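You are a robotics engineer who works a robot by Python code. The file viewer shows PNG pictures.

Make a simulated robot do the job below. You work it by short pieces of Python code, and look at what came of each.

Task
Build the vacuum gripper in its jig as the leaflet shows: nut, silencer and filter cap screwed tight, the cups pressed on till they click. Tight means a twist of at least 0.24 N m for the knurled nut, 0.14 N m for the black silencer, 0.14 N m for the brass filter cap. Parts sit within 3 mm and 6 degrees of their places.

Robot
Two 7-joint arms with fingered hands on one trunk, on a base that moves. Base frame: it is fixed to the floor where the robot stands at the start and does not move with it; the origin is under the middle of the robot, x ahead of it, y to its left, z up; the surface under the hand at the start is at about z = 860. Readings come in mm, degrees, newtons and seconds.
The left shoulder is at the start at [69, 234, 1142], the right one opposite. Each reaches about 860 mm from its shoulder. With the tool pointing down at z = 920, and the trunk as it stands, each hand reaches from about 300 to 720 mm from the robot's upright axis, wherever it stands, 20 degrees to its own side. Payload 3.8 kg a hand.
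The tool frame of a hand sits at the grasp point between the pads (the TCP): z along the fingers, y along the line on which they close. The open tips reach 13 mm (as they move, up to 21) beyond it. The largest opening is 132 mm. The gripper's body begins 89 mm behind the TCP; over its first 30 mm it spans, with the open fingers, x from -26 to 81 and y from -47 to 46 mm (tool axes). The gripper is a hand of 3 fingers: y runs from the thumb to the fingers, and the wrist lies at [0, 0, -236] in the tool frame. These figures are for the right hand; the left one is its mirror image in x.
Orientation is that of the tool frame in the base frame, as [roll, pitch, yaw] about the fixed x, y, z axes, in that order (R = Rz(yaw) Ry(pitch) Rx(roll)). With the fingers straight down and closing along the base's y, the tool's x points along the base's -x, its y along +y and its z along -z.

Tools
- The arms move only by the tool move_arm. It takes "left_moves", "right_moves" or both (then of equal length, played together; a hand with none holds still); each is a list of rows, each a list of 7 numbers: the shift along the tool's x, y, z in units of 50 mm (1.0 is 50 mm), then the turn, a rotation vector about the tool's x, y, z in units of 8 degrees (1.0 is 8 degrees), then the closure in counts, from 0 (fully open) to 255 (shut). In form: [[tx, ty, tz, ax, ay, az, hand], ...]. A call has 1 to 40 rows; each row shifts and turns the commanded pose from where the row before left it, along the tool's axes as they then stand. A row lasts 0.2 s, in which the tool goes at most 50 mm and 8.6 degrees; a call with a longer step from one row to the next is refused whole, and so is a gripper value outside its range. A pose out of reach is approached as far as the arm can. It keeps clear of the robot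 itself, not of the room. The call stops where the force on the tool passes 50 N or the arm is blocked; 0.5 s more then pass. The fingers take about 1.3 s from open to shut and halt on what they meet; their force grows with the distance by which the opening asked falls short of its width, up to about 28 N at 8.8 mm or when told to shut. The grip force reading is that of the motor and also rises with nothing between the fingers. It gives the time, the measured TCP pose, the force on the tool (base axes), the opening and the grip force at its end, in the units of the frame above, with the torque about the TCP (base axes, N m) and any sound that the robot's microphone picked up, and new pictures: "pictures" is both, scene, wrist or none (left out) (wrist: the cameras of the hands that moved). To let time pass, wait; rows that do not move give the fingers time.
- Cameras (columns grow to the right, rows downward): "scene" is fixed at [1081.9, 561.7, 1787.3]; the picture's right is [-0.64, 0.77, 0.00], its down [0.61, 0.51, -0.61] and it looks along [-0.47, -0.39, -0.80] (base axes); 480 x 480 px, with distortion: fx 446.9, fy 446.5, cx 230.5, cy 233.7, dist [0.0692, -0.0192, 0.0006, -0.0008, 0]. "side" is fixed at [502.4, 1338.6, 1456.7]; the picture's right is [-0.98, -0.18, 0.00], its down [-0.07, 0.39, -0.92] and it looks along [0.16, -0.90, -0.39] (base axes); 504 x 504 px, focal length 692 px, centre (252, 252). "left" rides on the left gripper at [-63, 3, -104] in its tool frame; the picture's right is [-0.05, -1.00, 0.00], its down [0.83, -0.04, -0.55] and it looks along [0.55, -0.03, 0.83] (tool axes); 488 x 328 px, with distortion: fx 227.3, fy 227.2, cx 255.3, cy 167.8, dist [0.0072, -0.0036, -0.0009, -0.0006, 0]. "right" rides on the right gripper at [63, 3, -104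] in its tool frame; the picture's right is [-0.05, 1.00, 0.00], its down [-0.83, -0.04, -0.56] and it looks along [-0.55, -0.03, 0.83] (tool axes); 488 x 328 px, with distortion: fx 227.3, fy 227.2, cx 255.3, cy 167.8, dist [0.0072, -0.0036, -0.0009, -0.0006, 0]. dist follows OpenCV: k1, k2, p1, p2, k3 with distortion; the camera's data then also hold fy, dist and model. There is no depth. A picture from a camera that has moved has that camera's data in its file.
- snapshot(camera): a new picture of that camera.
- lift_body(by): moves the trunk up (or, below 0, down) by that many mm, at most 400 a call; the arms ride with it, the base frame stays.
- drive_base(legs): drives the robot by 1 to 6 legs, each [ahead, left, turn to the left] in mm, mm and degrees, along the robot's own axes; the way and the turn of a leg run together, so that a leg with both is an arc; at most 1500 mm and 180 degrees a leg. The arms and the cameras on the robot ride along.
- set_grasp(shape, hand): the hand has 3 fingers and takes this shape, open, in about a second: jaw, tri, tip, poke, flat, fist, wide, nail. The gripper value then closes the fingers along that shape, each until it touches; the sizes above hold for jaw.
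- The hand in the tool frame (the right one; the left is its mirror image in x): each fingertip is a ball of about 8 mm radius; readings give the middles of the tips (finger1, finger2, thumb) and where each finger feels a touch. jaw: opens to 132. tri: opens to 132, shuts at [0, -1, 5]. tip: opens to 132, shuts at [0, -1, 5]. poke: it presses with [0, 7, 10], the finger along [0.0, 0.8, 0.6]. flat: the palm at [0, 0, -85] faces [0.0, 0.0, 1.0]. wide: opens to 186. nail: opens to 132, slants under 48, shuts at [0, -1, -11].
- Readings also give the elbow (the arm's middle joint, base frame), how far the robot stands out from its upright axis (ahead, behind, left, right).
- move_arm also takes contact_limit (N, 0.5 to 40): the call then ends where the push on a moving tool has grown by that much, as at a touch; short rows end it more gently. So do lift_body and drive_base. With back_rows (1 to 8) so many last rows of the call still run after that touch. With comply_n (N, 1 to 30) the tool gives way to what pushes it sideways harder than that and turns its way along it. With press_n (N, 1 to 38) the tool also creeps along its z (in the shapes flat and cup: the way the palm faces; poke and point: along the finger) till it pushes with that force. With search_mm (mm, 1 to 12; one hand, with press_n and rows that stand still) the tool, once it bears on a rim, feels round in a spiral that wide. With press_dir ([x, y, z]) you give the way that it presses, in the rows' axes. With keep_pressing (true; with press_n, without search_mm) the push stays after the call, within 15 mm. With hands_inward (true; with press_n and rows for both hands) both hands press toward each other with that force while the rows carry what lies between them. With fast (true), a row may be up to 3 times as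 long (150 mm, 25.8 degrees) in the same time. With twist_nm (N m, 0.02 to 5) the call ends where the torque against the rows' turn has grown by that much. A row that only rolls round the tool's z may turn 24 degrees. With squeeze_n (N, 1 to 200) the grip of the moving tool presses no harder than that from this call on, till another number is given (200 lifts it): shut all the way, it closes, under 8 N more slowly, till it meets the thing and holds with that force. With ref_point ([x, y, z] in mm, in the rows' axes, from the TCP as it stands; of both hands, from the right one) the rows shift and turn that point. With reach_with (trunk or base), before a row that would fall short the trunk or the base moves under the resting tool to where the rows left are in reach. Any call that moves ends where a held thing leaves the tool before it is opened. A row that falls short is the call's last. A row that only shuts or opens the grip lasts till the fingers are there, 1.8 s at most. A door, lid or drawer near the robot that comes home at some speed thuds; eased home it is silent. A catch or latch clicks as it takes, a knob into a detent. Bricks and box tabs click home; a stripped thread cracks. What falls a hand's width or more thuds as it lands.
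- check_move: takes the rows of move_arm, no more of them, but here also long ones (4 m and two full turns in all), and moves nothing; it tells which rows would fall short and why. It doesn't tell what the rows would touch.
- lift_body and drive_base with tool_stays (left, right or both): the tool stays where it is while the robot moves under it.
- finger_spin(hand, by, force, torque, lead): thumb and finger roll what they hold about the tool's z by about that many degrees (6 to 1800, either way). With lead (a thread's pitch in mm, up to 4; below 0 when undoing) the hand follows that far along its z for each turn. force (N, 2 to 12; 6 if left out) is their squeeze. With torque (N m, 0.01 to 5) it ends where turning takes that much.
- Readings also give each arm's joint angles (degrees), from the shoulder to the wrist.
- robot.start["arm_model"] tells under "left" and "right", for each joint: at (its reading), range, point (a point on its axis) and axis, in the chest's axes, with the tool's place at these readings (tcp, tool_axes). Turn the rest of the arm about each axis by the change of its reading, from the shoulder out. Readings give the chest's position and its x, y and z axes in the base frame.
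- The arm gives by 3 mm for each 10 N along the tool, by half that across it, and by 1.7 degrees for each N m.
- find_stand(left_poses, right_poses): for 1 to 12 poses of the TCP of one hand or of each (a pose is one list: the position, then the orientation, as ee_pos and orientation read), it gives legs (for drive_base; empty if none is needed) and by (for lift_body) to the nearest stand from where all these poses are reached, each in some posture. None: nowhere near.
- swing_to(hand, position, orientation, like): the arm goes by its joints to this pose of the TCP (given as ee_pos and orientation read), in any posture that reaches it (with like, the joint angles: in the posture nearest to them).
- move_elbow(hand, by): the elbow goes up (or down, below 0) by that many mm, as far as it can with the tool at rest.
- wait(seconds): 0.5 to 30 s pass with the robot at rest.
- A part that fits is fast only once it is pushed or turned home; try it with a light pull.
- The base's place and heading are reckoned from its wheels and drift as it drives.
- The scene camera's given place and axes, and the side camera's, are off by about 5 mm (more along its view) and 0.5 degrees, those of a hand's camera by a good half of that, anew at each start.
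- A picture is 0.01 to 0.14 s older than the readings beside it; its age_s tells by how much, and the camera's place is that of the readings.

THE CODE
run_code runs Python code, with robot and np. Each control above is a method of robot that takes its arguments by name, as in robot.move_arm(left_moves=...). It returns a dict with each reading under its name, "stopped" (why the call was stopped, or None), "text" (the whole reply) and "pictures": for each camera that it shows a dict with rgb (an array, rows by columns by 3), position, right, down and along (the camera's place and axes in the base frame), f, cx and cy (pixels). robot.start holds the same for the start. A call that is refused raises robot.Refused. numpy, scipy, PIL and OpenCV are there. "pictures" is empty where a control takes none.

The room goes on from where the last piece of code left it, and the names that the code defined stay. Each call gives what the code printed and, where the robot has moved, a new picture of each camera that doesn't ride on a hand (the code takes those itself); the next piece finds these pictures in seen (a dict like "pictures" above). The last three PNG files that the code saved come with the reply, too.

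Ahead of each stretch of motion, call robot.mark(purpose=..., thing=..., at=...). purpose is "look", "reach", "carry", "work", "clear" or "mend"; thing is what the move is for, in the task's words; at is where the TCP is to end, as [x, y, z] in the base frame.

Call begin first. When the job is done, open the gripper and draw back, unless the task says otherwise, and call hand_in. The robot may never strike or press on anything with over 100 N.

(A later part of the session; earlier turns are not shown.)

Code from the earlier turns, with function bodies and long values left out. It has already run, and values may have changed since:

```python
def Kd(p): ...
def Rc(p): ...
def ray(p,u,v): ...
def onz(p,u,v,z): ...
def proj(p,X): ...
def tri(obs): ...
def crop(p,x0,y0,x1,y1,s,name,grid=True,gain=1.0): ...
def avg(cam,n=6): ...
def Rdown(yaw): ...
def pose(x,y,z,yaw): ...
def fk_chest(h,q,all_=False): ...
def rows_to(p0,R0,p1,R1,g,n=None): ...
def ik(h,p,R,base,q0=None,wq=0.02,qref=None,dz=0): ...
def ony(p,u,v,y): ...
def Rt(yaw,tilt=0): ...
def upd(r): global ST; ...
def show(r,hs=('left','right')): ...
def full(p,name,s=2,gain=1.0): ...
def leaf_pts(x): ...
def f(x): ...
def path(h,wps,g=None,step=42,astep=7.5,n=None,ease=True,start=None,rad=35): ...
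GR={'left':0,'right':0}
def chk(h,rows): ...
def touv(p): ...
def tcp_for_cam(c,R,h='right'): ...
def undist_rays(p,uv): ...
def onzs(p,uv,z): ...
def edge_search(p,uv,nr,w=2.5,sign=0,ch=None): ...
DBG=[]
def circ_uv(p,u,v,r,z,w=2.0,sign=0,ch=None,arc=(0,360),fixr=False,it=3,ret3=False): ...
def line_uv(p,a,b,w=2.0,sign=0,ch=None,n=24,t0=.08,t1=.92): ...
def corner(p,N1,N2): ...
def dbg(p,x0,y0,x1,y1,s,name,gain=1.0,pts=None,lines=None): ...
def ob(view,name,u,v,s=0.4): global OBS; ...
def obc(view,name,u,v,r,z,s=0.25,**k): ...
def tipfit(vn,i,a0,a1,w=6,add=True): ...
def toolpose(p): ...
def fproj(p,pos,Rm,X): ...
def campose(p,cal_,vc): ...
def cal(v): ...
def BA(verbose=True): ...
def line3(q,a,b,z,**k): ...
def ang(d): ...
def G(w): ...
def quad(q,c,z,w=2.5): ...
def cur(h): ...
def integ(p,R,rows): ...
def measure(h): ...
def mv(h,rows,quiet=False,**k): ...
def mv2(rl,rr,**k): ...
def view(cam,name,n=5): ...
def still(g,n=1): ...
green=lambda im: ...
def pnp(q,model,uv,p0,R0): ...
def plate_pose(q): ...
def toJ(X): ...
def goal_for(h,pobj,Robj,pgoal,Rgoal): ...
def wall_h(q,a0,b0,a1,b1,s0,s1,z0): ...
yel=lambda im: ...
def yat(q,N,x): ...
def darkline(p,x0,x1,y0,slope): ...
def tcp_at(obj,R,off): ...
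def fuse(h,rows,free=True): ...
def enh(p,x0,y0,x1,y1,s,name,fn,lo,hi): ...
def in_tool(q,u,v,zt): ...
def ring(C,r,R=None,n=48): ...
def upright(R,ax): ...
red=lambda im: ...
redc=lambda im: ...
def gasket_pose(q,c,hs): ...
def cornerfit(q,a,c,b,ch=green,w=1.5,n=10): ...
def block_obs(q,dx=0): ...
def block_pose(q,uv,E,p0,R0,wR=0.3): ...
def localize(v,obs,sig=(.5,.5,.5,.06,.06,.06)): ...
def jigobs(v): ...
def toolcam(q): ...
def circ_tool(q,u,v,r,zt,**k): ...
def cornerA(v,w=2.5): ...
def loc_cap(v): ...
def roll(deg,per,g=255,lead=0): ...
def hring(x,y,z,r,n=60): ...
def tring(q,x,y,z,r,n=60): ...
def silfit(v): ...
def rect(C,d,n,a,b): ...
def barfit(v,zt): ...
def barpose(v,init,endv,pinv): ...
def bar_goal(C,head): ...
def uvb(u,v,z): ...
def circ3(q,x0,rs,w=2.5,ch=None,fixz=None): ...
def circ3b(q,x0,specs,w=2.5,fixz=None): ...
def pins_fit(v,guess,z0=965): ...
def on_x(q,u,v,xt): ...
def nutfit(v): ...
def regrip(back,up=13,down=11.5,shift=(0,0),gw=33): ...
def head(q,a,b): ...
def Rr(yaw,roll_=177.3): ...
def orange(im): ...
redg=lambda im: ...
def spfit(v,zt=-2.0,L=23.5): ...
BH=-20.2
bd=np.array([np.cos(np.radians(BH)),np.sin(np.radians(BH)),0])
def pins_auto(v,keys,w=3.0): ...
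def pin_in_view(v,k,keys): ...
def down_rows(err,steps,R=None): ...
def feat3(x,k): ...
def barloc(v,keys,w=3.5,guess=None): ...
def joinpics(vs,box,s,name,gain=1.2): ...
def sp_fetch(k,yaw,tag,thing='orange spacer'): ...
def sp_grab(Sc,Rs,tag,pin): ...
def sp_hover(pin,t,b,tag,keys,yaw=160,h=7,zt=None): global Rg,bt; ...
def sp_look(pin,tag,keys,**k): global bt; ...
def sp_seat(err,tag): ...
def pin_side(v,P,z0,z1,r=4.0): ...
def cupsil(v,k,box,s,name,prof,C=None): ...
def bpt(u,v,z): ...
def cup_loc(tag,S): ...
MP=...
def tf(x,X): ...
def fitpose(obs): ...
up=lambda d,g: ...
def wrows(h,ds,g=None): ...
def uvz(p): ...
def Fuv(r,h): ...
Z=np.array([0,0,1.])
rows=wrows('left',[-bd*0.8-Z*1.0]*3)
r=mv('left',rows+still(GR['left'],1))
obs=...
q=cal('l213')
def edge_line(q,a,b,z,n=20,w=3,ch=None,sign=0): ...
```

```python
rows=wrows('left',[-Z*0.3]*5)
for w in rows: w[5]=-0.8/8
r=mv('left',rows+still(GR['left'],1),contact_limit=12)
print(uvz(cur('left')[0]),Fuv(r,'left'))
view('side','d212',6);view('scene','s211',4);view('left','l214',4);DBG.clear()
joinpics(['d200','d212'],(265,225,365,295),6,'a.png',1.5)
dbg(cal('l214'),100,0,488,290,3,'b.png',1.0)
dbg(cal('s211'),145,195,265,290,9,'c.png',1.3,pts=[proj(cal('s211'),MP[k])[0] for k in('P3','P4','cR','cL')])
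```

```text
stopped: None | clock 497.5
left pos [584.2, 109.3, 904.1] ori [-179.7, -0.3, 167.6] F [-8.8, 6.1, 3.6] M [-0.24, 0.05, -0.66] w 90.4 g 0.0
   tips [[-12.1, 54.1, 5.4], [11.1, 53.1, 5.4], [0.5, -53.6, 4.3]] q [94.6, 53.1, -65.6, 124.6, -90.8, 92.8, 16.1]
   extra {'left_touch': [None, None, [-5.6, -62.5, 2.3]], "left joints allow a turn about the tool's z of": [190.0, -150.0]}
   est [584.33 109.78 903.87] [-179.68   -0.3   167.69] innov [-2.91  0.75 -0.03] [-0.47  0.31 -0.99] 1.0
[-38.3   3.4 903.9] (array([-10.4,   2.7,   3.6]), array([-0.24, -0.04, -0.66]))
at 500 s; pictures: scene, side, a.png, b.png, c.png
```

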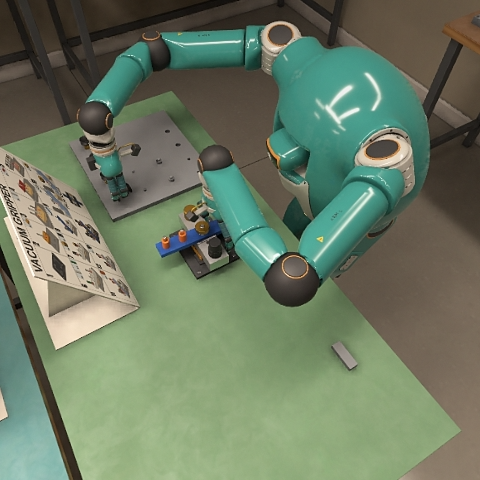

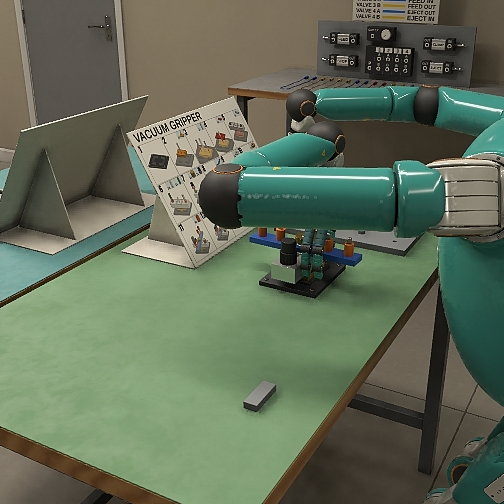

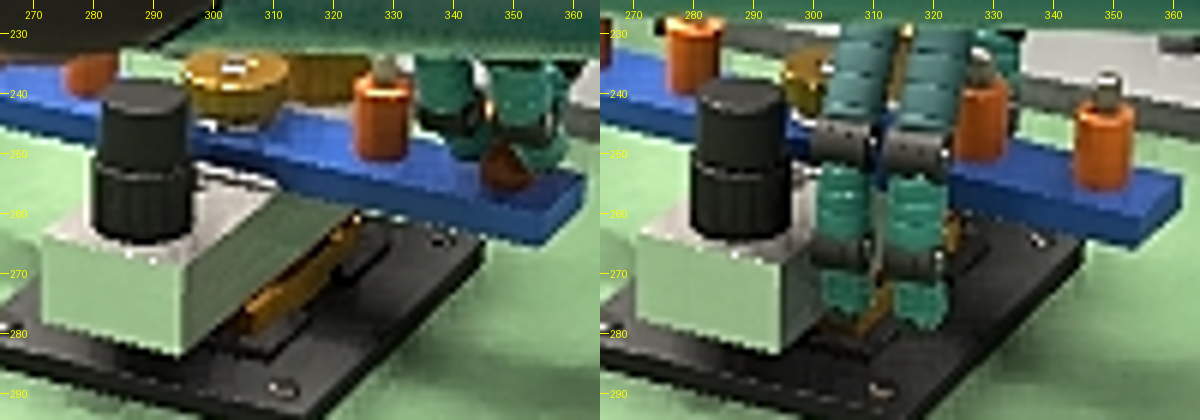

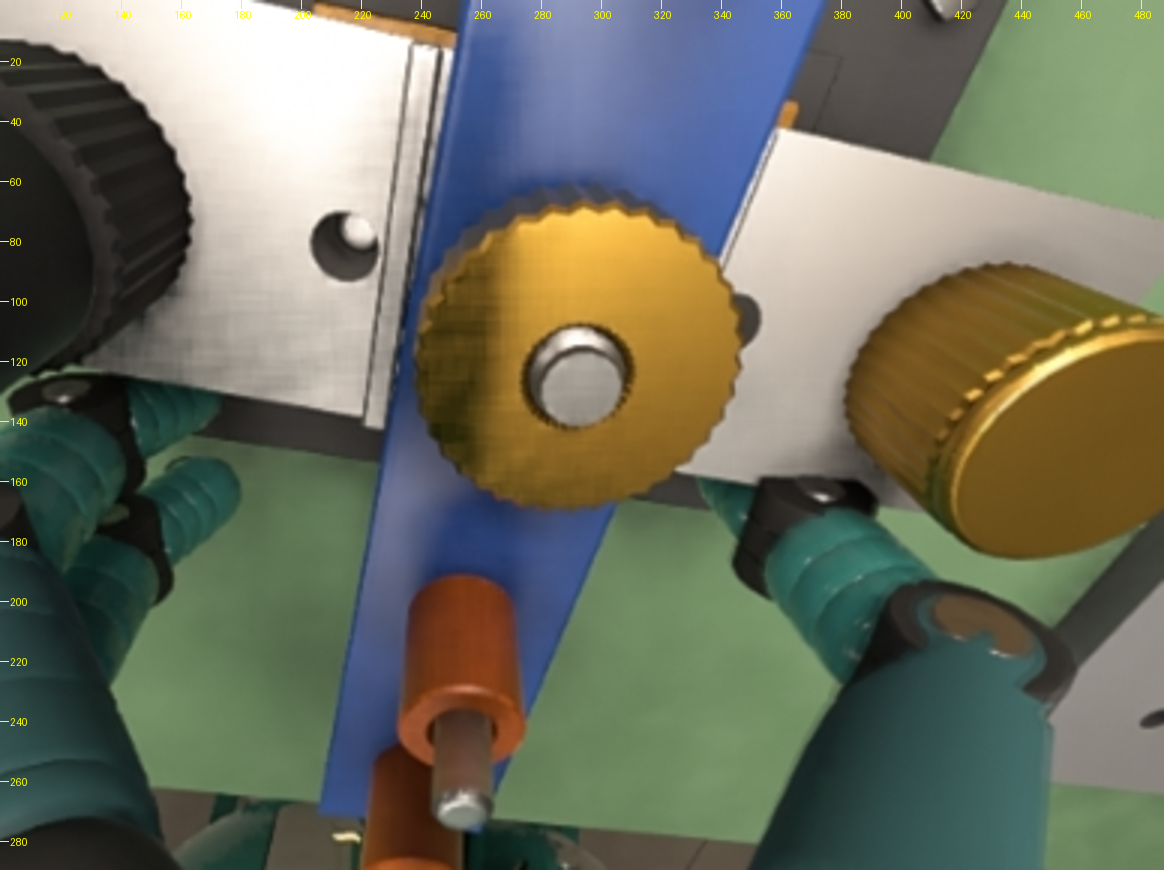

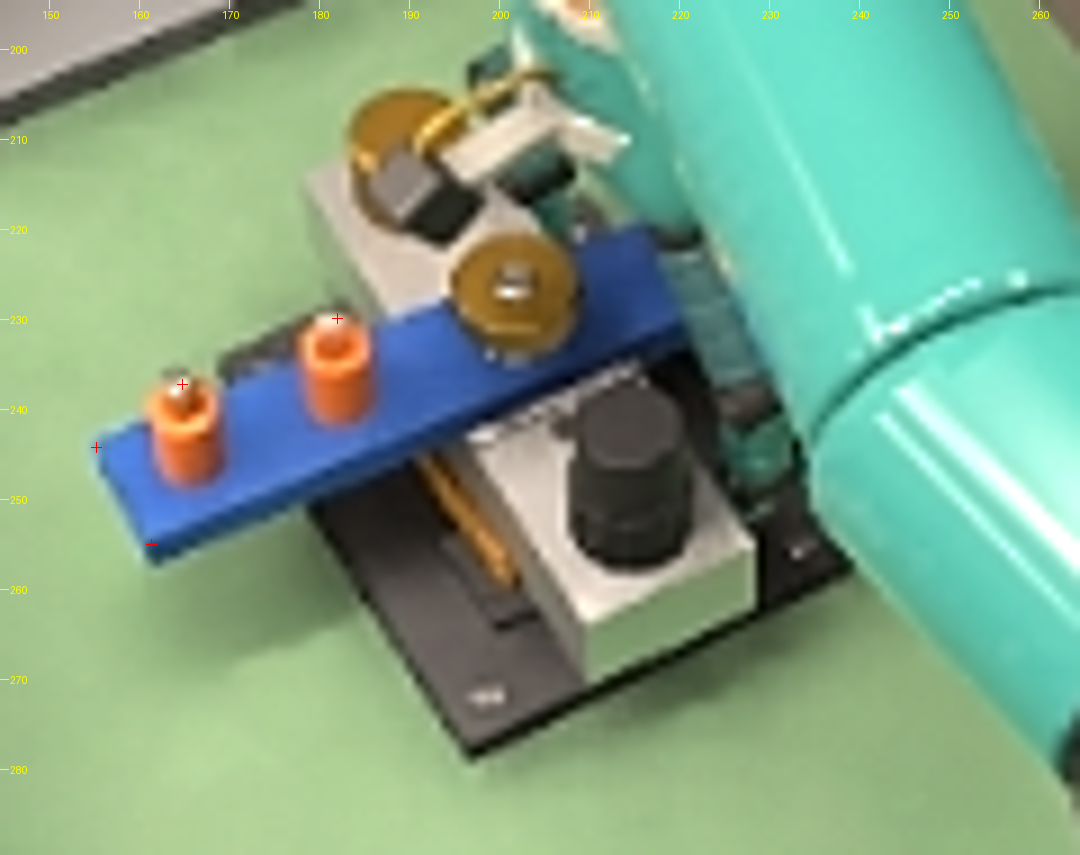

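```python
def angs(v,guess):
    q=cal(v);out={}
    for nm,(a,b,z) in guess.items():
        A,Bq=proj(q,a)[0],proj(q,b)[0];out[nm]=edge_line(q,A,Bq,z,w=5)
    return out
q=cal('l214');DBG.clear()
print('bar L',edge_line(q,(251,10),(208,260),930),'bar R',edge_line(q,(303,170),(276,235),930))
print('block far R',edge_line(q,(364,43.5),(480,71),918.2),'block near L',edge_line(q,(150,127),(216,137),918.2),'jig near',edge_line(q,(165,145),(222,153),870.7))
rows=wrows('left',[bd*1.0-Z*0.3]*4)
for w in rows: w[5]=-0.25/8
r=mv('left',rows+still(GR['left'],1),contact_limit=11)
print(uvz(cur('left')[0]),Fuv(r,'left'))
view('side','d213',6);view('scene','s212',4);view('left','l215',4);DBG.clear()
joinpics(['d200','d213'],(265,225,365,295),6,'a.png',1.5)
dbg(cal('l215'),100,0,488,290,3,'b.png',1.0)
dbg(cal('s212'),145,195,265,290,9,'c.png',1.3,pts=[proj(cal('s212'),MP[k])[0] for k in('P3','P4','cR','cL')])
```

```text
bar L (array([-22.9,  19.2, 930. ]), np.float64(-1.3004125261114154)) bar R (array([-47.8, -16. , 930. ]), np.float64(-2.6643974523296095))
block far R (array([ 25.6, -50.6, 918.2]), np.float64(-0.5664812826213534)) block near L (array([-23.4,  40.2, 918.2]), np.float64(-0.6567811457372414)) jig near (array([-60.2,  44. , 870.7]), np.float64(0.5831876545616552))
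stopped: None | clock 503.5
left pos [585.4, 109.1, 903.3] ori [-179.8, -0.3, 168.0] F [-12.8, 4.5, 4.3] M [-0.22, 0.12, -0.85] w 90.7 g 0.1
   tips [[-12.1, 54.1, 5.4], [11.1, 53.1, 5.4], [0.2, -55.0, 4.3]] q [94.7, 53.0, -65.7, 124.3, -90.9, 93.0, 16.3]
   extra {'left_touch': [None, None, [-5.3, -63.0, 3.3]], "left joints allow a turn about the tool's z of": [190.0, -150.0]}
   est [585.17 108.36 903.13] [-179.8    -0.31  167.93] innov [-2.92 -0.07  0.45] [ 0.11 -0.02 -0.76] 1.0
[-37.    2.3 903.1] (array([-13.6,  -0.2,   4.3]), array([-0.25,  0.04, -0.85]))
at 506 s; pictures: scene, side, a.png, b.png, c.png
```

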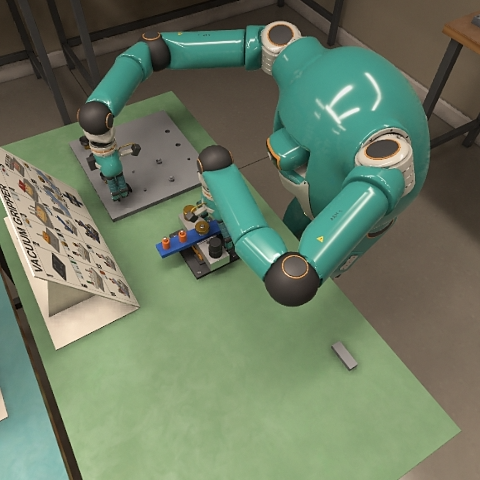

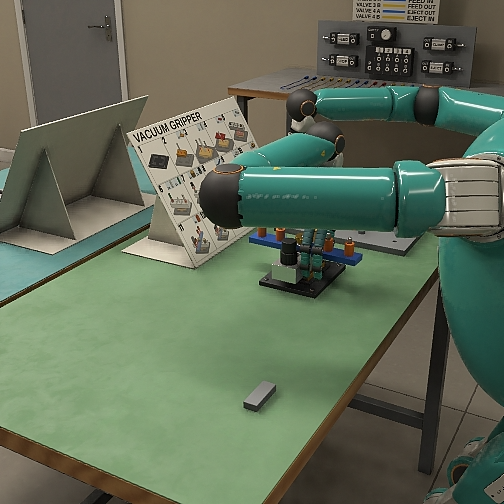

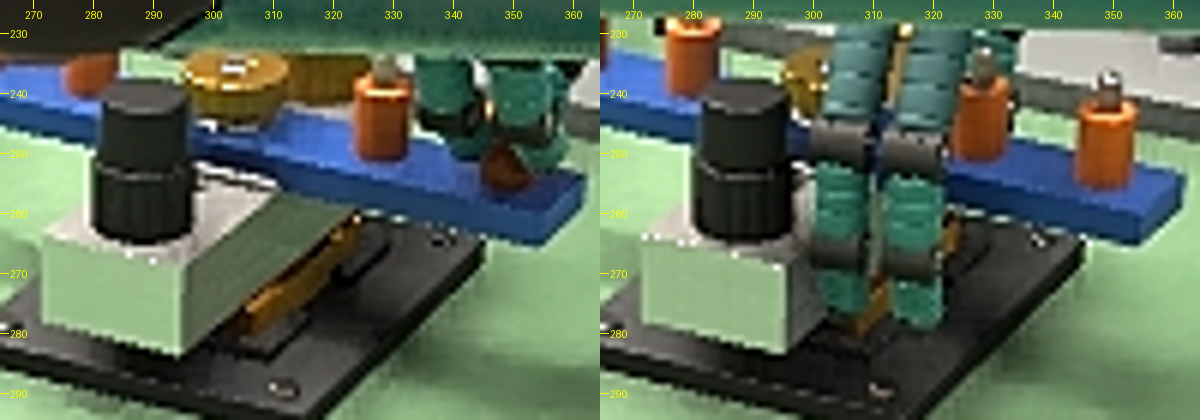

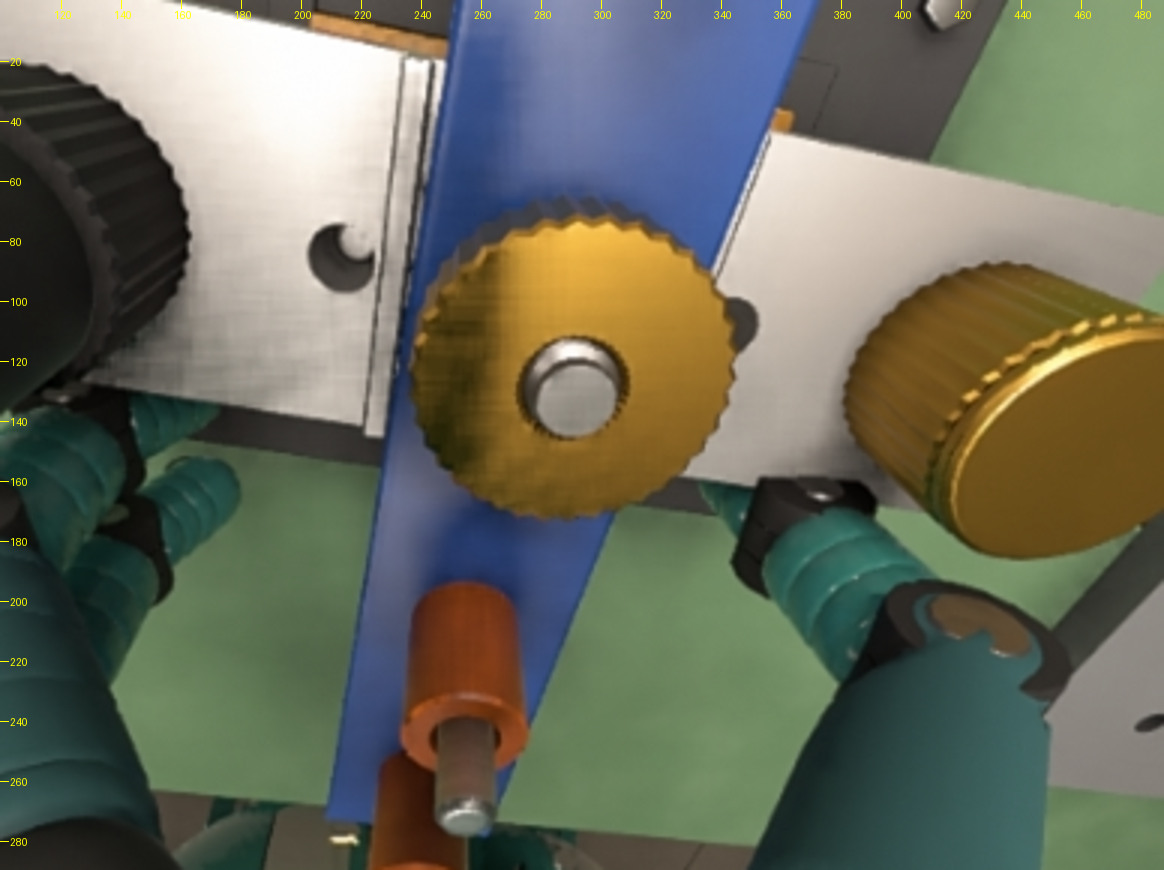

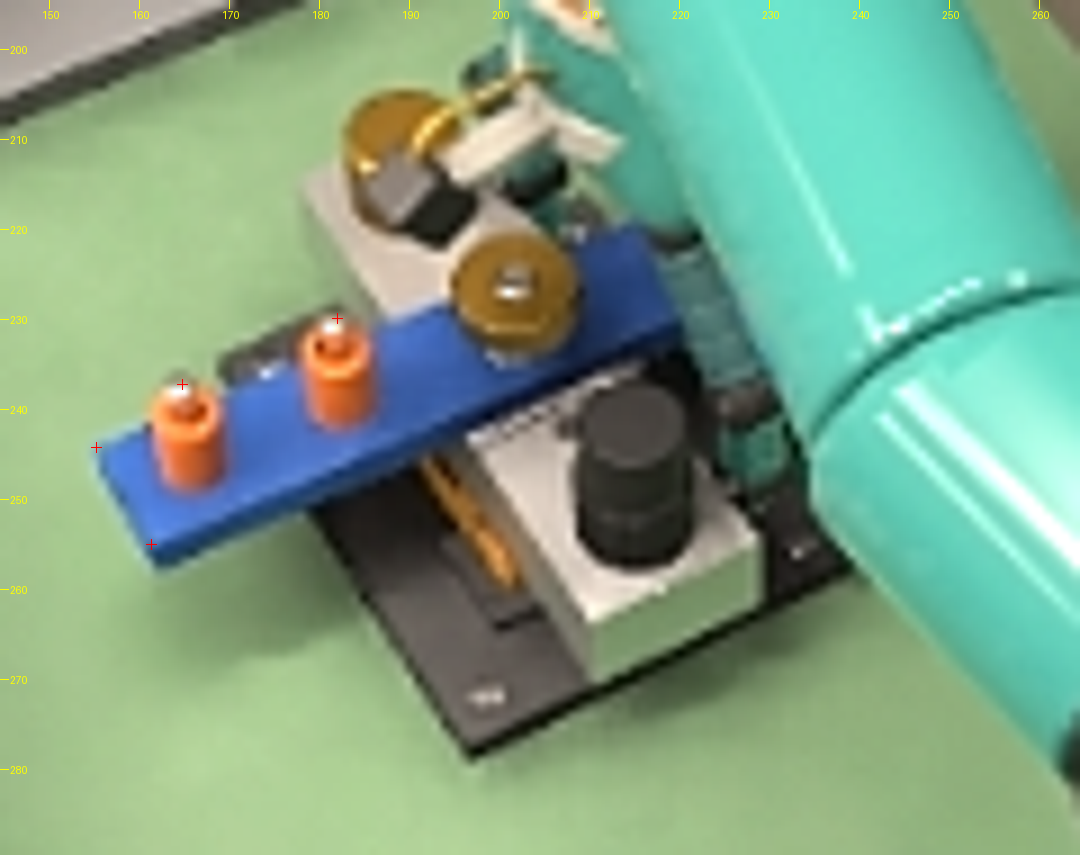

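```python
def rep(v):
    q=cal(v);DBG.clear()
    print('bar L',edge_line(q,(249.5,10),(209.5,260),930),'bar R',edge_line(q,(302,172),(276,238),930))
    print('block far R',edge_line(q,(364,44.5),(480,70),918.2),'block near L',edge_line(q,(150,131),(216,140),918.2))
    a=edge_line(q,(165,146),(222,154),870.7);b=edge_line(q,(310,167),(335,171),870.7);c=edge_line(q,(432,3),(411,48),870.7)
    print('jig near',a,b,'long',np.degrees(np.arctan2(-(a[0][0]-b[0][0]),a[0][1]-b[0][1])),'jig right',c)
    a=edge_line(q,(206,4),(246,12.5),884.7);b=edge_line(q,(359,35.3),(363,36),884.7,n=5);print('plate',a,b,np.degrees(np.arctan2(-(a[0][0]-b[0][0]),a[0][1]-b[0][1])))
    dbg(q,100,0,488,290,3,'b.png',1.0)
rep('l215')
```

```text
bar L (array([-21.3,  18. , 930. ]), np.float64(-0.30593776421821417)) bar R (array([-47.6, -17.6, 930. ]), np.float64(-0.6082877683652441))
block far R (array([ 27. , -50.8, 918.2]), np.float64(0.7007128953903248)) block near L (array([-23.8,  39. , 918.2]), np.float64(0.84627531751795))
jig near (array([-60.1,  42.8, 870.7]), np.float64(0.9708234655989969)) (array([-58.3, -54.7, 870.7]), np.float64(1.85423504752265)) long 1.0576480892474203 jig right (array([ 40.3, -74.5, 870.7]), np.float64(0.9194585817187431))
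plate (array([ 27.8,  28.7, 884.7]), np.float64(1.3529565752158987)) (array([ 29.6, -38.1, 884.7]), np.float64(-1.7421577619782198)) 1.5435247419642861
at 506 s; pictures: b.png
```

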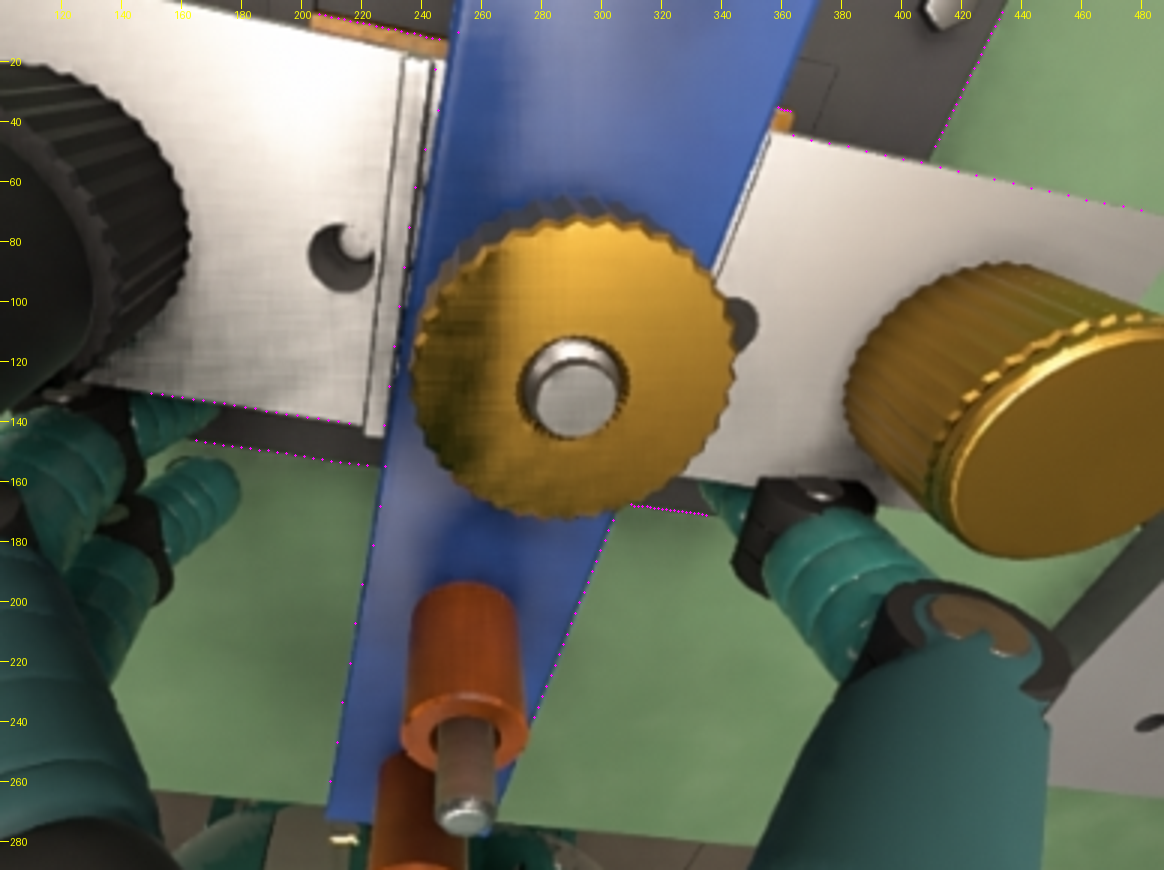

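```python
r=mv('left',wrows('left',[bd*0.7-Z*0.2]*2)+still(GR['left'],1),quiet=True);print(uvz(cur('left')[0]),Fuv(r,'left'))
NUT=bpt(1.5,-0.5,948);RN=Rdown(200);TN=tcp_at([NUT[0],NUT[1],941],RN,[0,0.8,5])
robot.mark(purpose='mend',thing='knurled nut: check it is still tight',at=list(TN))
p0,R0=cur('left')
r1=path('left',[(p0-bd*13,Rdown(165)),(p0-bd*13+Z*75,Rdown(168))],rad=8,step=28)
st=integ(p0,R0,r1)
r2=path('left',[([TN[0],TN[1],990],RN),(TN+[0,0,16],RN)],start=st,g=G(44),rad=15,step=28)
r1[-1][6]=G(70)
if chk('left',r1+r2):
    mv('left',r1+r2)
    view('left','l216',5);view('side','d214',6);view('scene','s213',4);DBG.clear()
    joinpics(['d200','d214'],(245,205,365,300),5,'a.png',1.5)
    dbg(cal('l216'),90,20,420,300,3,'b.png',1.0,lines=[proj(cal('l216'),hring(NUT[0],NUT[1],948,17))])
```

```text
[-35.9   2.2 902.9] (array([-16. ,  -0.9,   4.1]), array([-0.27, -0.04, -0.94]))
12 rows: every row is in reach
left fingertips at the last pose, as now bent (base frame): [[620.0, 144.0, 956.0], [597.0, 135.0, 956.0], [649.0, 41.0, 957.0]]
stopped: None | clock 512.6
left pos [629.3, 91.2, 960.2] ori [179.9, 0.4, -157.8] F [0.3, -0.2, 0.4] M [0.01, 0.01, 0.01] w 44.8 g 0.0
   tips [[-12.1, 31.3, 6.5], [12.1, 29.8, 5.0], [-0.3, -31.1, 4.9]] q [101.9, 53.9, -64.0, 114.6, -84.0, 96.4, 42.6]
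   extra {"left joints allow a turn about the tool's z of": [210.0, -130.0]}
   est [628.21  91.11 960.48] [ 179.84    0.39 -157.86] innov [ 7.6  -0.55 -1.52] [ 0.29 -0.31  2.14] 1.0
at 515 s; pictures: scene, side, a.png, b.png
```

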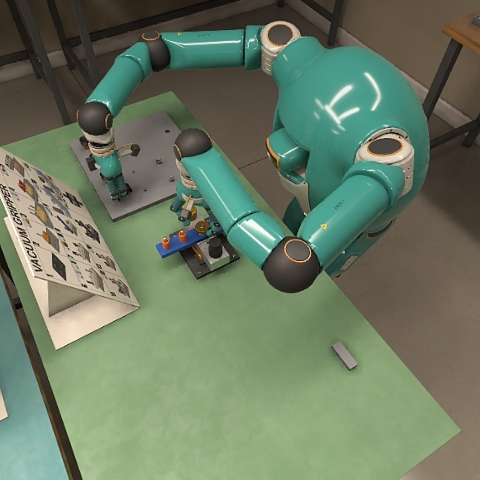

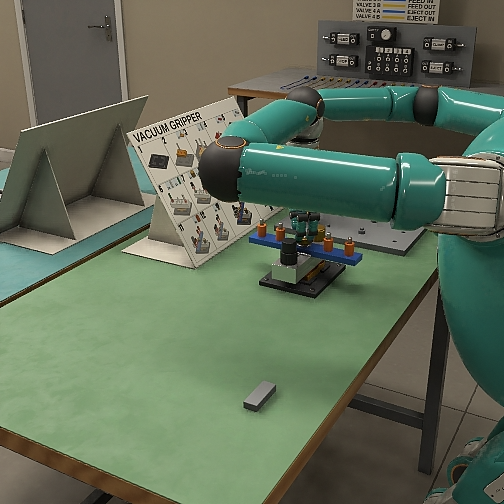

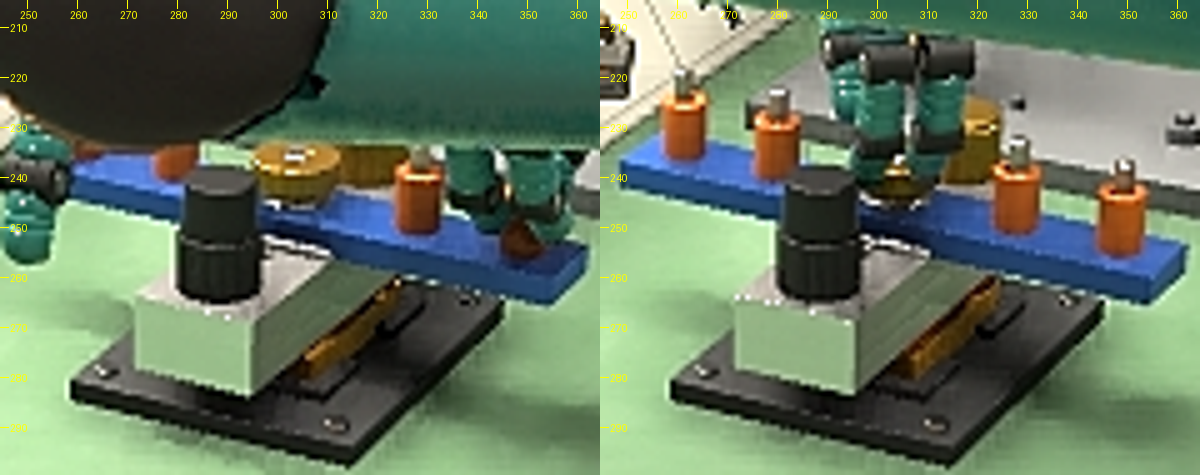

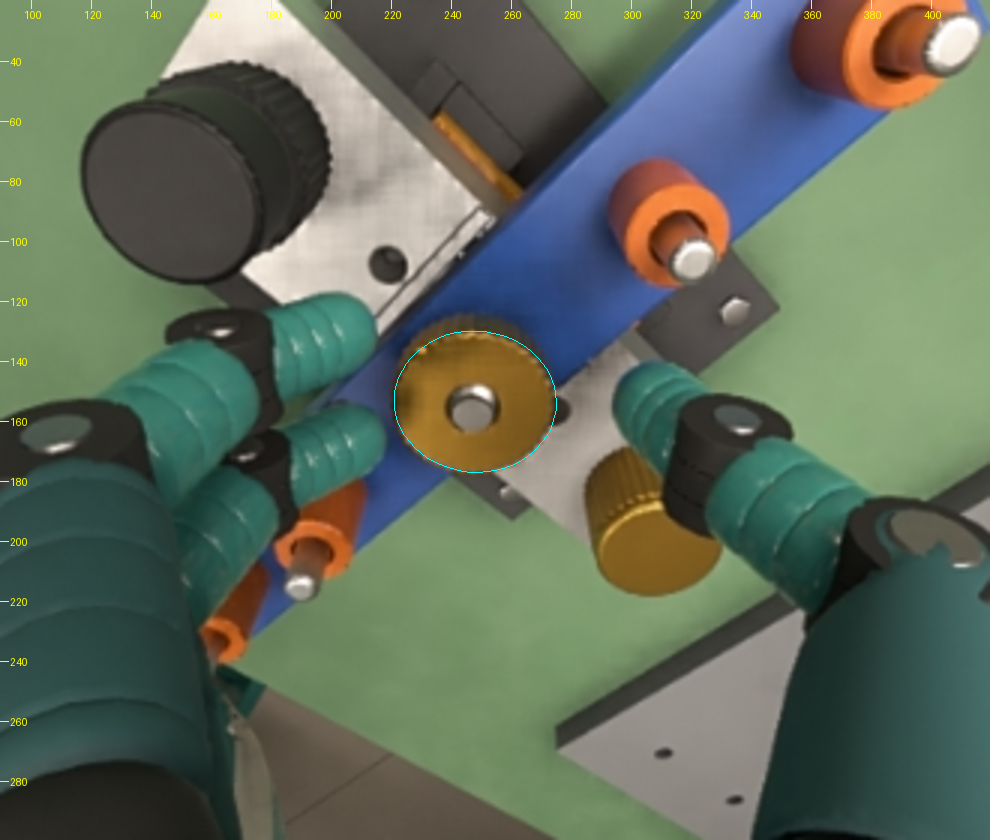

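```python
q=cal('l216');DBG.clear();c=circ_uv(q,*proj(q,NUT)[0],17,948,w=3,ret3=True);print(c,uvz(c[0]))
NUT=c[0];RN=Rdown(202);TN=tcp_at([NUT[0],NUT[1],940.3],RN,[0,0.7,5])
mv('left',path('left',[(TN+Z*10,RN),(TN,RN)],n=3,rad=3))
r=mv('left',still(255,3),squeeze_n=6);print(Fuv(r,'left'))
view('left','l217',2);DBG.clear();dbg(cal('l217'),150,80,360,260,5,'b.png',1.0)
```

```text
(array([620.03,  92.76, 948.  ]), np.float64(16.936441437348904), np.float64(0.20341224511030925)) [  1.1  -0.3 948. ]
stopped: None | clock 518.3
left pos [621.3, 92.0, 945.3] ori [-179.8, -0.1, -157.9] F [-0.6, 0.6, -0.6] M [0.03, -0.02, 0.0] w 44.8 g 0.0
   tips [[-12.1, 31.3, 6.5], [12.1, 29.8, 5.0], [-0.3, -31.1, 4.9]] q [100.3, 53.8, -64.6, 116.5, -85.4, 94.9, 44.0]
   extra {"left joints allow a turn about the tool's z of": [210.0, -130.0]}
   est [620.16  91.77 945.72] [-179.92   -0.05 -157.94] innov [-0.24 -0.61  0.76] [-0.16  0.04  0.11] 0.55
stopped: None | clock 520.3
left pos [621.7, 92.0, 945.3] ori [-179.8, 0.0, -157.9] F [-0.9, 0.6, 0.1] M [-0.01, 0.04, 0.02] w 28.8 g 6.1
   tips [[-11.7, 20.3, 4.9], [12.0, 21.4, 4.8], [0.5, -23.7, 4.0]] q [100.4, 53.8, -64.6, 116.5, -85.4, 95.0, 44.0]
   extra {'left_mean force': [0.03, -0.02, -0.04], 'left_touch': [[-7.1, 14.9, 5.9], [10.1, 14.7, 5.3], [-0.6, -16.7, 4.4]], 'right_mean force': [-0.23, 0.12, -0.18], "left joints allow a turn about the tool's z of": [210.0, -130.0]}
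   est [620.26  91.65 945.82] [-179.9    -0.05 -157.92] innov [ 0.29 -0.35  0.31] [-0.06 -0.04  0.05] 0.35
(array([-1.1,  0.3,  0.1]), array([-0.02,  0.03,  0.02]))
at 521 s; pictures: scene, side, b.png
```

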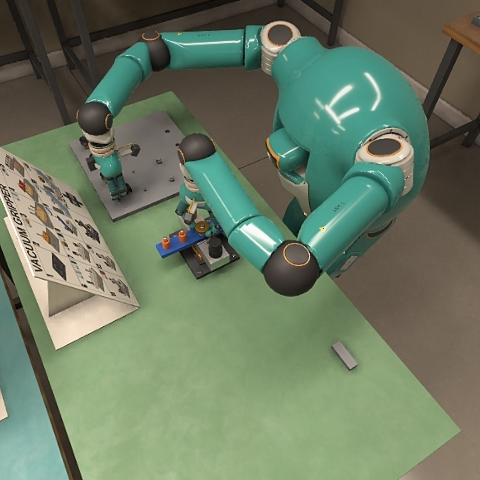

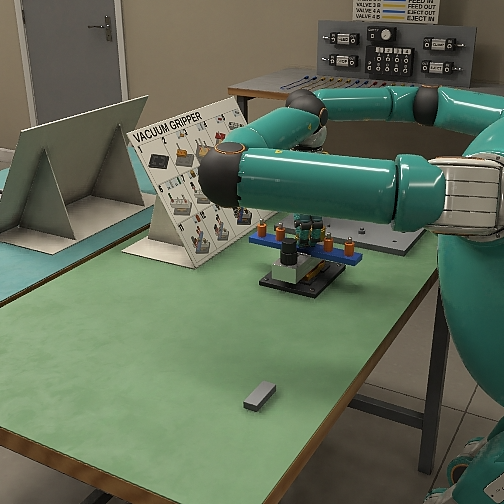

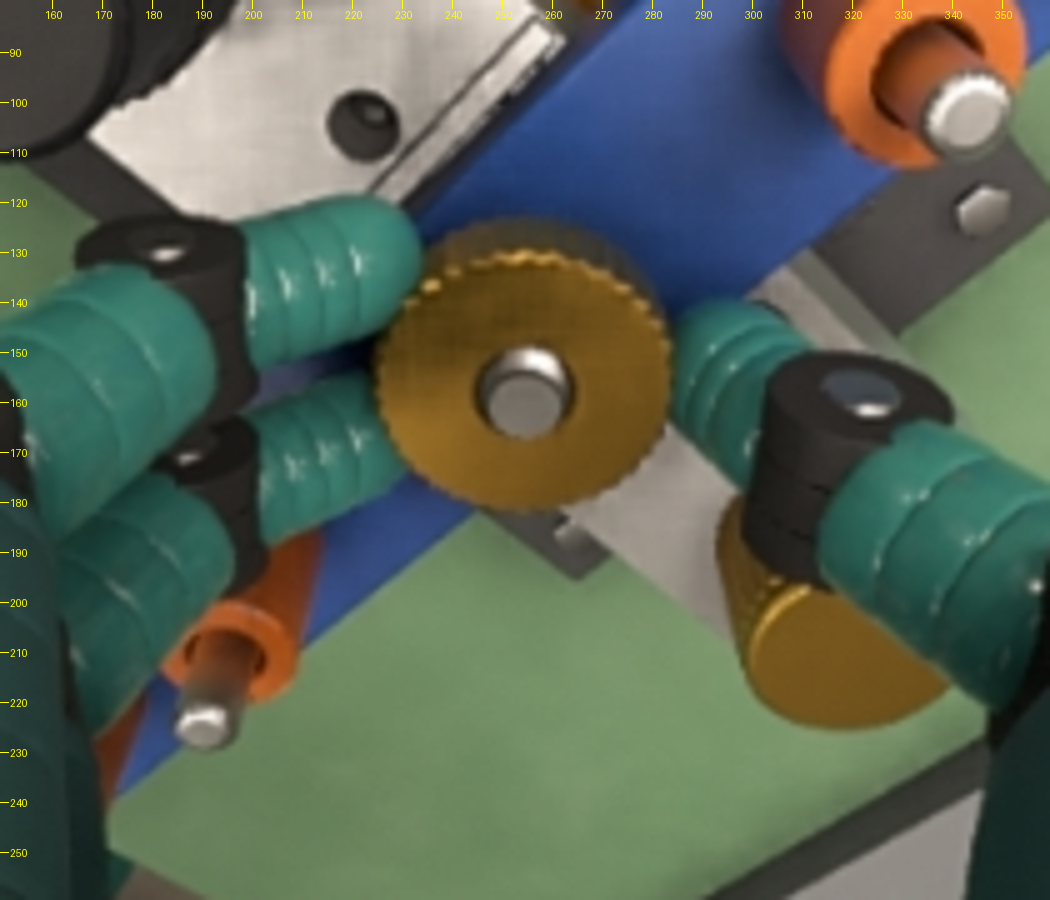

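```python
r=mv('left',still(255,2),squeeze_n=14);print(Fuv(r,'left'))
if abs(r['left_ft_force'][2])<4:
    r=mv('left',roll(12,1.5),twist_nm=0.33,ref_point=[0,0.7,0]);print(Fuv(r,'left'))
view('left','l218',2);DBG.clear();joinpics(['l217','l218'],(200,100,310,200),5,'b.png',1.2)
```

```text
stopped: None | clock 523.8
left pos [621.7, 91.9, 945.3] ori [-179.8, 0.0, -157.9] F [1.2, -0.2, 0.0] M [0.02, -0.01, -0.04] w 27.3 g 13.8
   tips [[-12.8, 17.4, 4.7], [12.3, 20.2, 5.5], [0.5, -23.7, 4.0]] q [100.4, 53.8, -64.6, 116.5, -85.4, 94.9, 43.9]
   extra {'left_mean force': [0.73, 0.15, 0.27], 'left_touch': [[-7.9, 15.1, 5.0], [9.3, 15.6, 4.9], [-0.5, -16.1, 4.1]], 'right_mean force': [-0.13, 0.28, 0.06], "left joints allow a turn about the tool's z of": [210.0, -130.0]}
   est [620.34  91.56 945.88] [-179.89   -0.04 -157.92] innov [ 0.23 -0.27  0.15] [-0.04 -0.02  0.02] 0.35
(array([1.2, 0.2, 0. ]), array([ 0.02, -0.  , -0.04]))
stopped: None | clock 526.9
left pos [620.0, 91.2, 945.9] ori [-179.9, -0.1, -169.5] F [-3.6, 0.7, 0.3] M [-0.01, 0.04, 0.19] w 27.0 g 13.7
   tips [[-12.0, 20.4, 5.2], [12.3, 20.2, 5.5], [-0.2, -22.0, 3.5]] q [100.0, 53.5, -64.2, 116.3, -85.6, 95.2, 32.3]
   extra {'left_touch': [[-7.9, 14.8, 5.1], [10.0, 14.2, 5.1], [0.1, -14.2, 3.9]], "left joints allow a turn about the tool's z of": [200.0, -140.0]}
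   est [620.11  91.21 945.42] [-179.88   -0.12 -169.5 ] innov [-0.23 -0.35 -0.46] [-0.02  0.1   0.42] 1.0
(array([-3.6, -0.6,  0.3]), array([-0.02,  0.03,  0.19]))
at 527 s; pictures: scene, side, b.png
```

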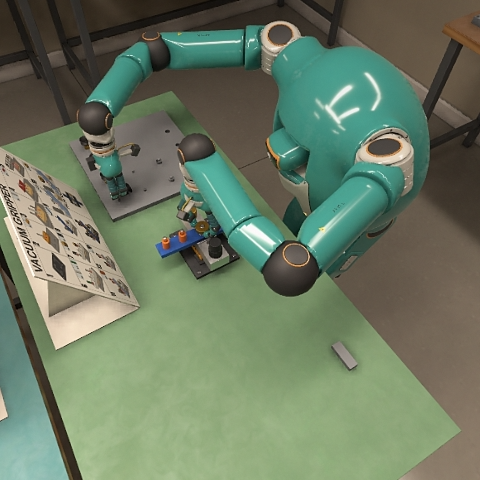

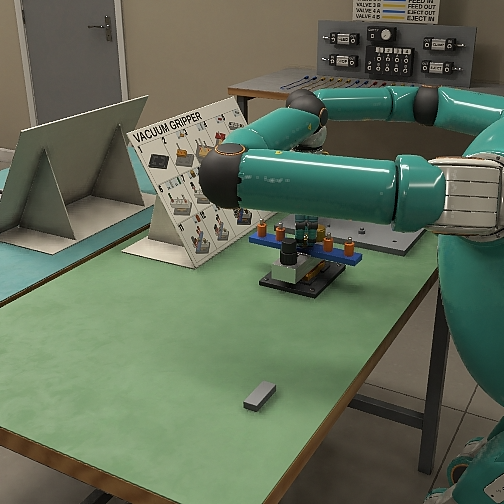

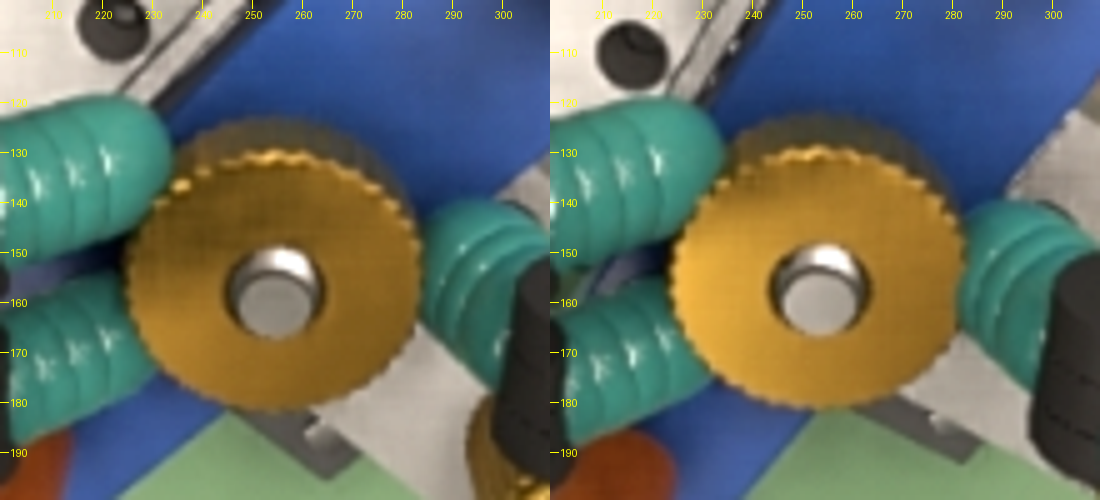

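```python
r=mv('left',still(255,1),squeeze_n=22,quiet=True);print(Fuv(r,'left'),r['left_grip_force'])
if abs(r['left_ft_force'][2])<4:
    r=mv('left',roll(7,1.4),twist_nm=0.17,ref_point=[0,0.7,0]);print(Fuv(r,'left'))
view('left','l219',3);DBG.clear();joinpics(['l218','l219'],(215,115,295,190),7,'b.png',1.2)
```

```text
(array([-4.3, -1.1,  0.1]), array([0.08, 0.03, 0.19])) 21.9
stopped: None | clock 532.3
left pos [618.7, 91.6, 946.4] ori [179.9, 0.0, -176.3] F [-4.0, -0.2, 0.5] M [0.05, 0.03, 0.3] w 26.4 g 22.1
   tips [[-12.0, 20.4, 5.2], [12.7, 19.4, 4.8], [0.1, -20.5, 3.3]] q [99.9, 53.3, -64.0, 116.3, -85.6, 95.5, 25.7]
   extra {'left_touch': [[-9.0, 14.6, 5.1], [9.4, 15.1, 4.8], [0.1, -15.2, 3.3]], "left joints allow a turn about the tool's z of": [190.0, -150.0]}
   est [619.35  91.79 945.83] [ 179.92   -0.06 -176.32] innov [-0.79  0.72  0.45] [ 0.21 -0.03  0.18] 1.0
(array([-3.7, -1.6,  0.5]), array([0.04, 0.05, 0.3 ]))
at 533 s; pictures: scene, side, b.png
```

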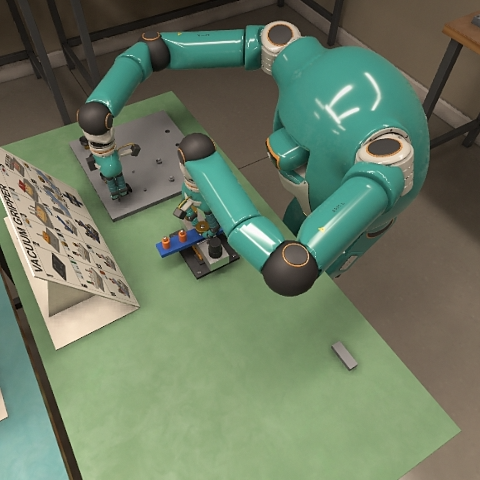

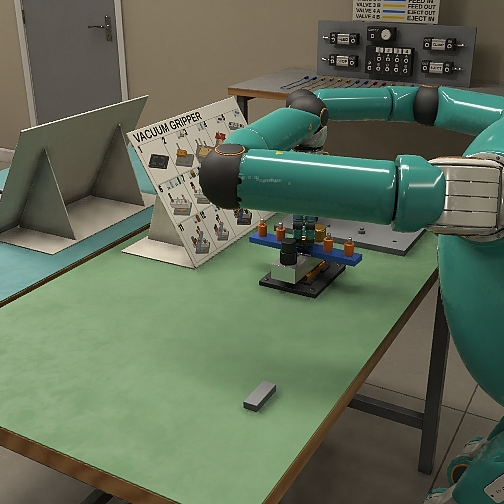

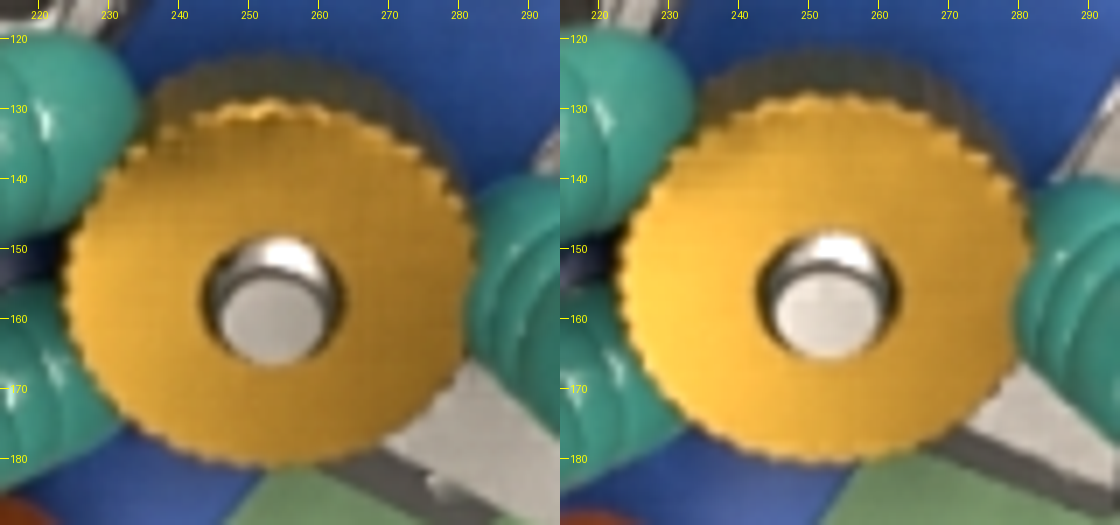

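```python
from scipy.ndimage import map_coordinates
def knurl(v,arc):
    q=cal(v);c=circ_uv(q,*proj(q,NUT)[0],17,948,w=3,ret3=True,arc=arc)[0]
    a=np.radians(np.arange(arc[0],arc[1],.5));rr_=np.arange(16.0,17.6,.2)
    im=q['rgb'].astype(float);ch=im[...,0]-im[...,2]
    s=np.zeros(len(a))
    for r_ in rr_:
        uv=proj(q,c+r_*np.c_[np.cos(a),np.sin(a),0*a]);s+=map_coordinates(ch,[uv[:,1],uv[:,0]],order=3)
    s-=np.polyval(np.polyfit(a,s,4),a);s*=np.hanning(len(s))
    best=max(range(24,50),key=lambda N:abs((s*np.exp(-1j*N*a)).sum()))
    return best,[(N,round(-np.degrees(np.angle((s*np.exp(-1j*N*a)).sum()))/N%(360/N),2),round(abs((s*np.exp(-1j*N*a)).sum()))) for N in(best,36)]
for v in('l217','l218','l219'): print(v,knurl(v,(150,240)),knurl(v,(-30,50)))
```

```text
l217 (24, [(24, np.float64(8.91), 882), (36, np.float64(4.63), 784)]) (35, [(35, np.float64(5.68), 1236), (36, np.float64(5.81), 1203)])
l218 (37, [(37, np.float64(8.89), 1270), (36, np.float64(3.83), 1226)]) (26, [(26, np.float64(13.25), 876), (36, np.float64(4.13), 841)])
l219 (38, [(38, np.float64(1.34), 1123), (36, np.float64(0.74), 1016)]) (34, [(34, np.float64(3.16), 319), (36, np.float64(3.41), 308)])
at 533 s; pictures: none, as the robot has not moved
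```

```python
r=mv('left',roll(6,1.2)+still(255,2),squeeze_n=27,twist_nm=0.12,ref_point=[0,0.7,0]);print(Fuv(r,'left'))
view('left','l220',3);print(knurl('l220',(150,240)),knurl('l220',(-30,50)))
view('right','r203',8);view('scene','s214',6);DBG.clear()
dbg(cal('r203'),170,50,280,160,9,'a.png',2.0)
dbg(cal('s214'),70,120,170,220,9,'b.png',1.5)
dbg(cal('l220'),100,20,400,300,3,'c.png',1.0)
```

```text
stopped: None | clock 537.2
left pos [618.5, 91.8, 946.3] ori [180.0, -0.1, 178.0] F [-3.5, 1.0, -1.0] M [0.02, 0.06, 0.39] w 26.4 g 27.7
   tips [[-12.0, 20.4, 5.2], [12.7, 19.4, 4.8], [0.1, -20.5, 3.3]] q [99.7, 53.3, -63.8, 116.4, -85.7, 95.7, 20.0]
   extra {'left_mean force': [-4.22, 0.41, 0.25], 'left_touch': [[-8.3, 14.6, 5.3], [8.9, 15.0, 4.8], [-0.3, -15.0, 3.7]], 'right_mean force': [-0.24, 0.05, -0.04], "left joints allow a turn about the tool's z of": [190.0, -150.0]}
   est [618.88  91.37 946.05] [179.95  -0.09 177.96] innov [-0.47 -0.42  0.22] [-0.02  0.02  0.28] 1.0
(array([-3.6, -0.3, -1. ]), array([-0.  ,  0.06,  0.39]))
(38, [(38, np.float64(6.85), 1051), (36, np.float64(6.71), 891)]) (26, [(26, np.float64(4.99), 422), (36, np.float64(0.38), 136)])
at 540 s; pictures: scene, side, a.png, b.png, c.png
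```

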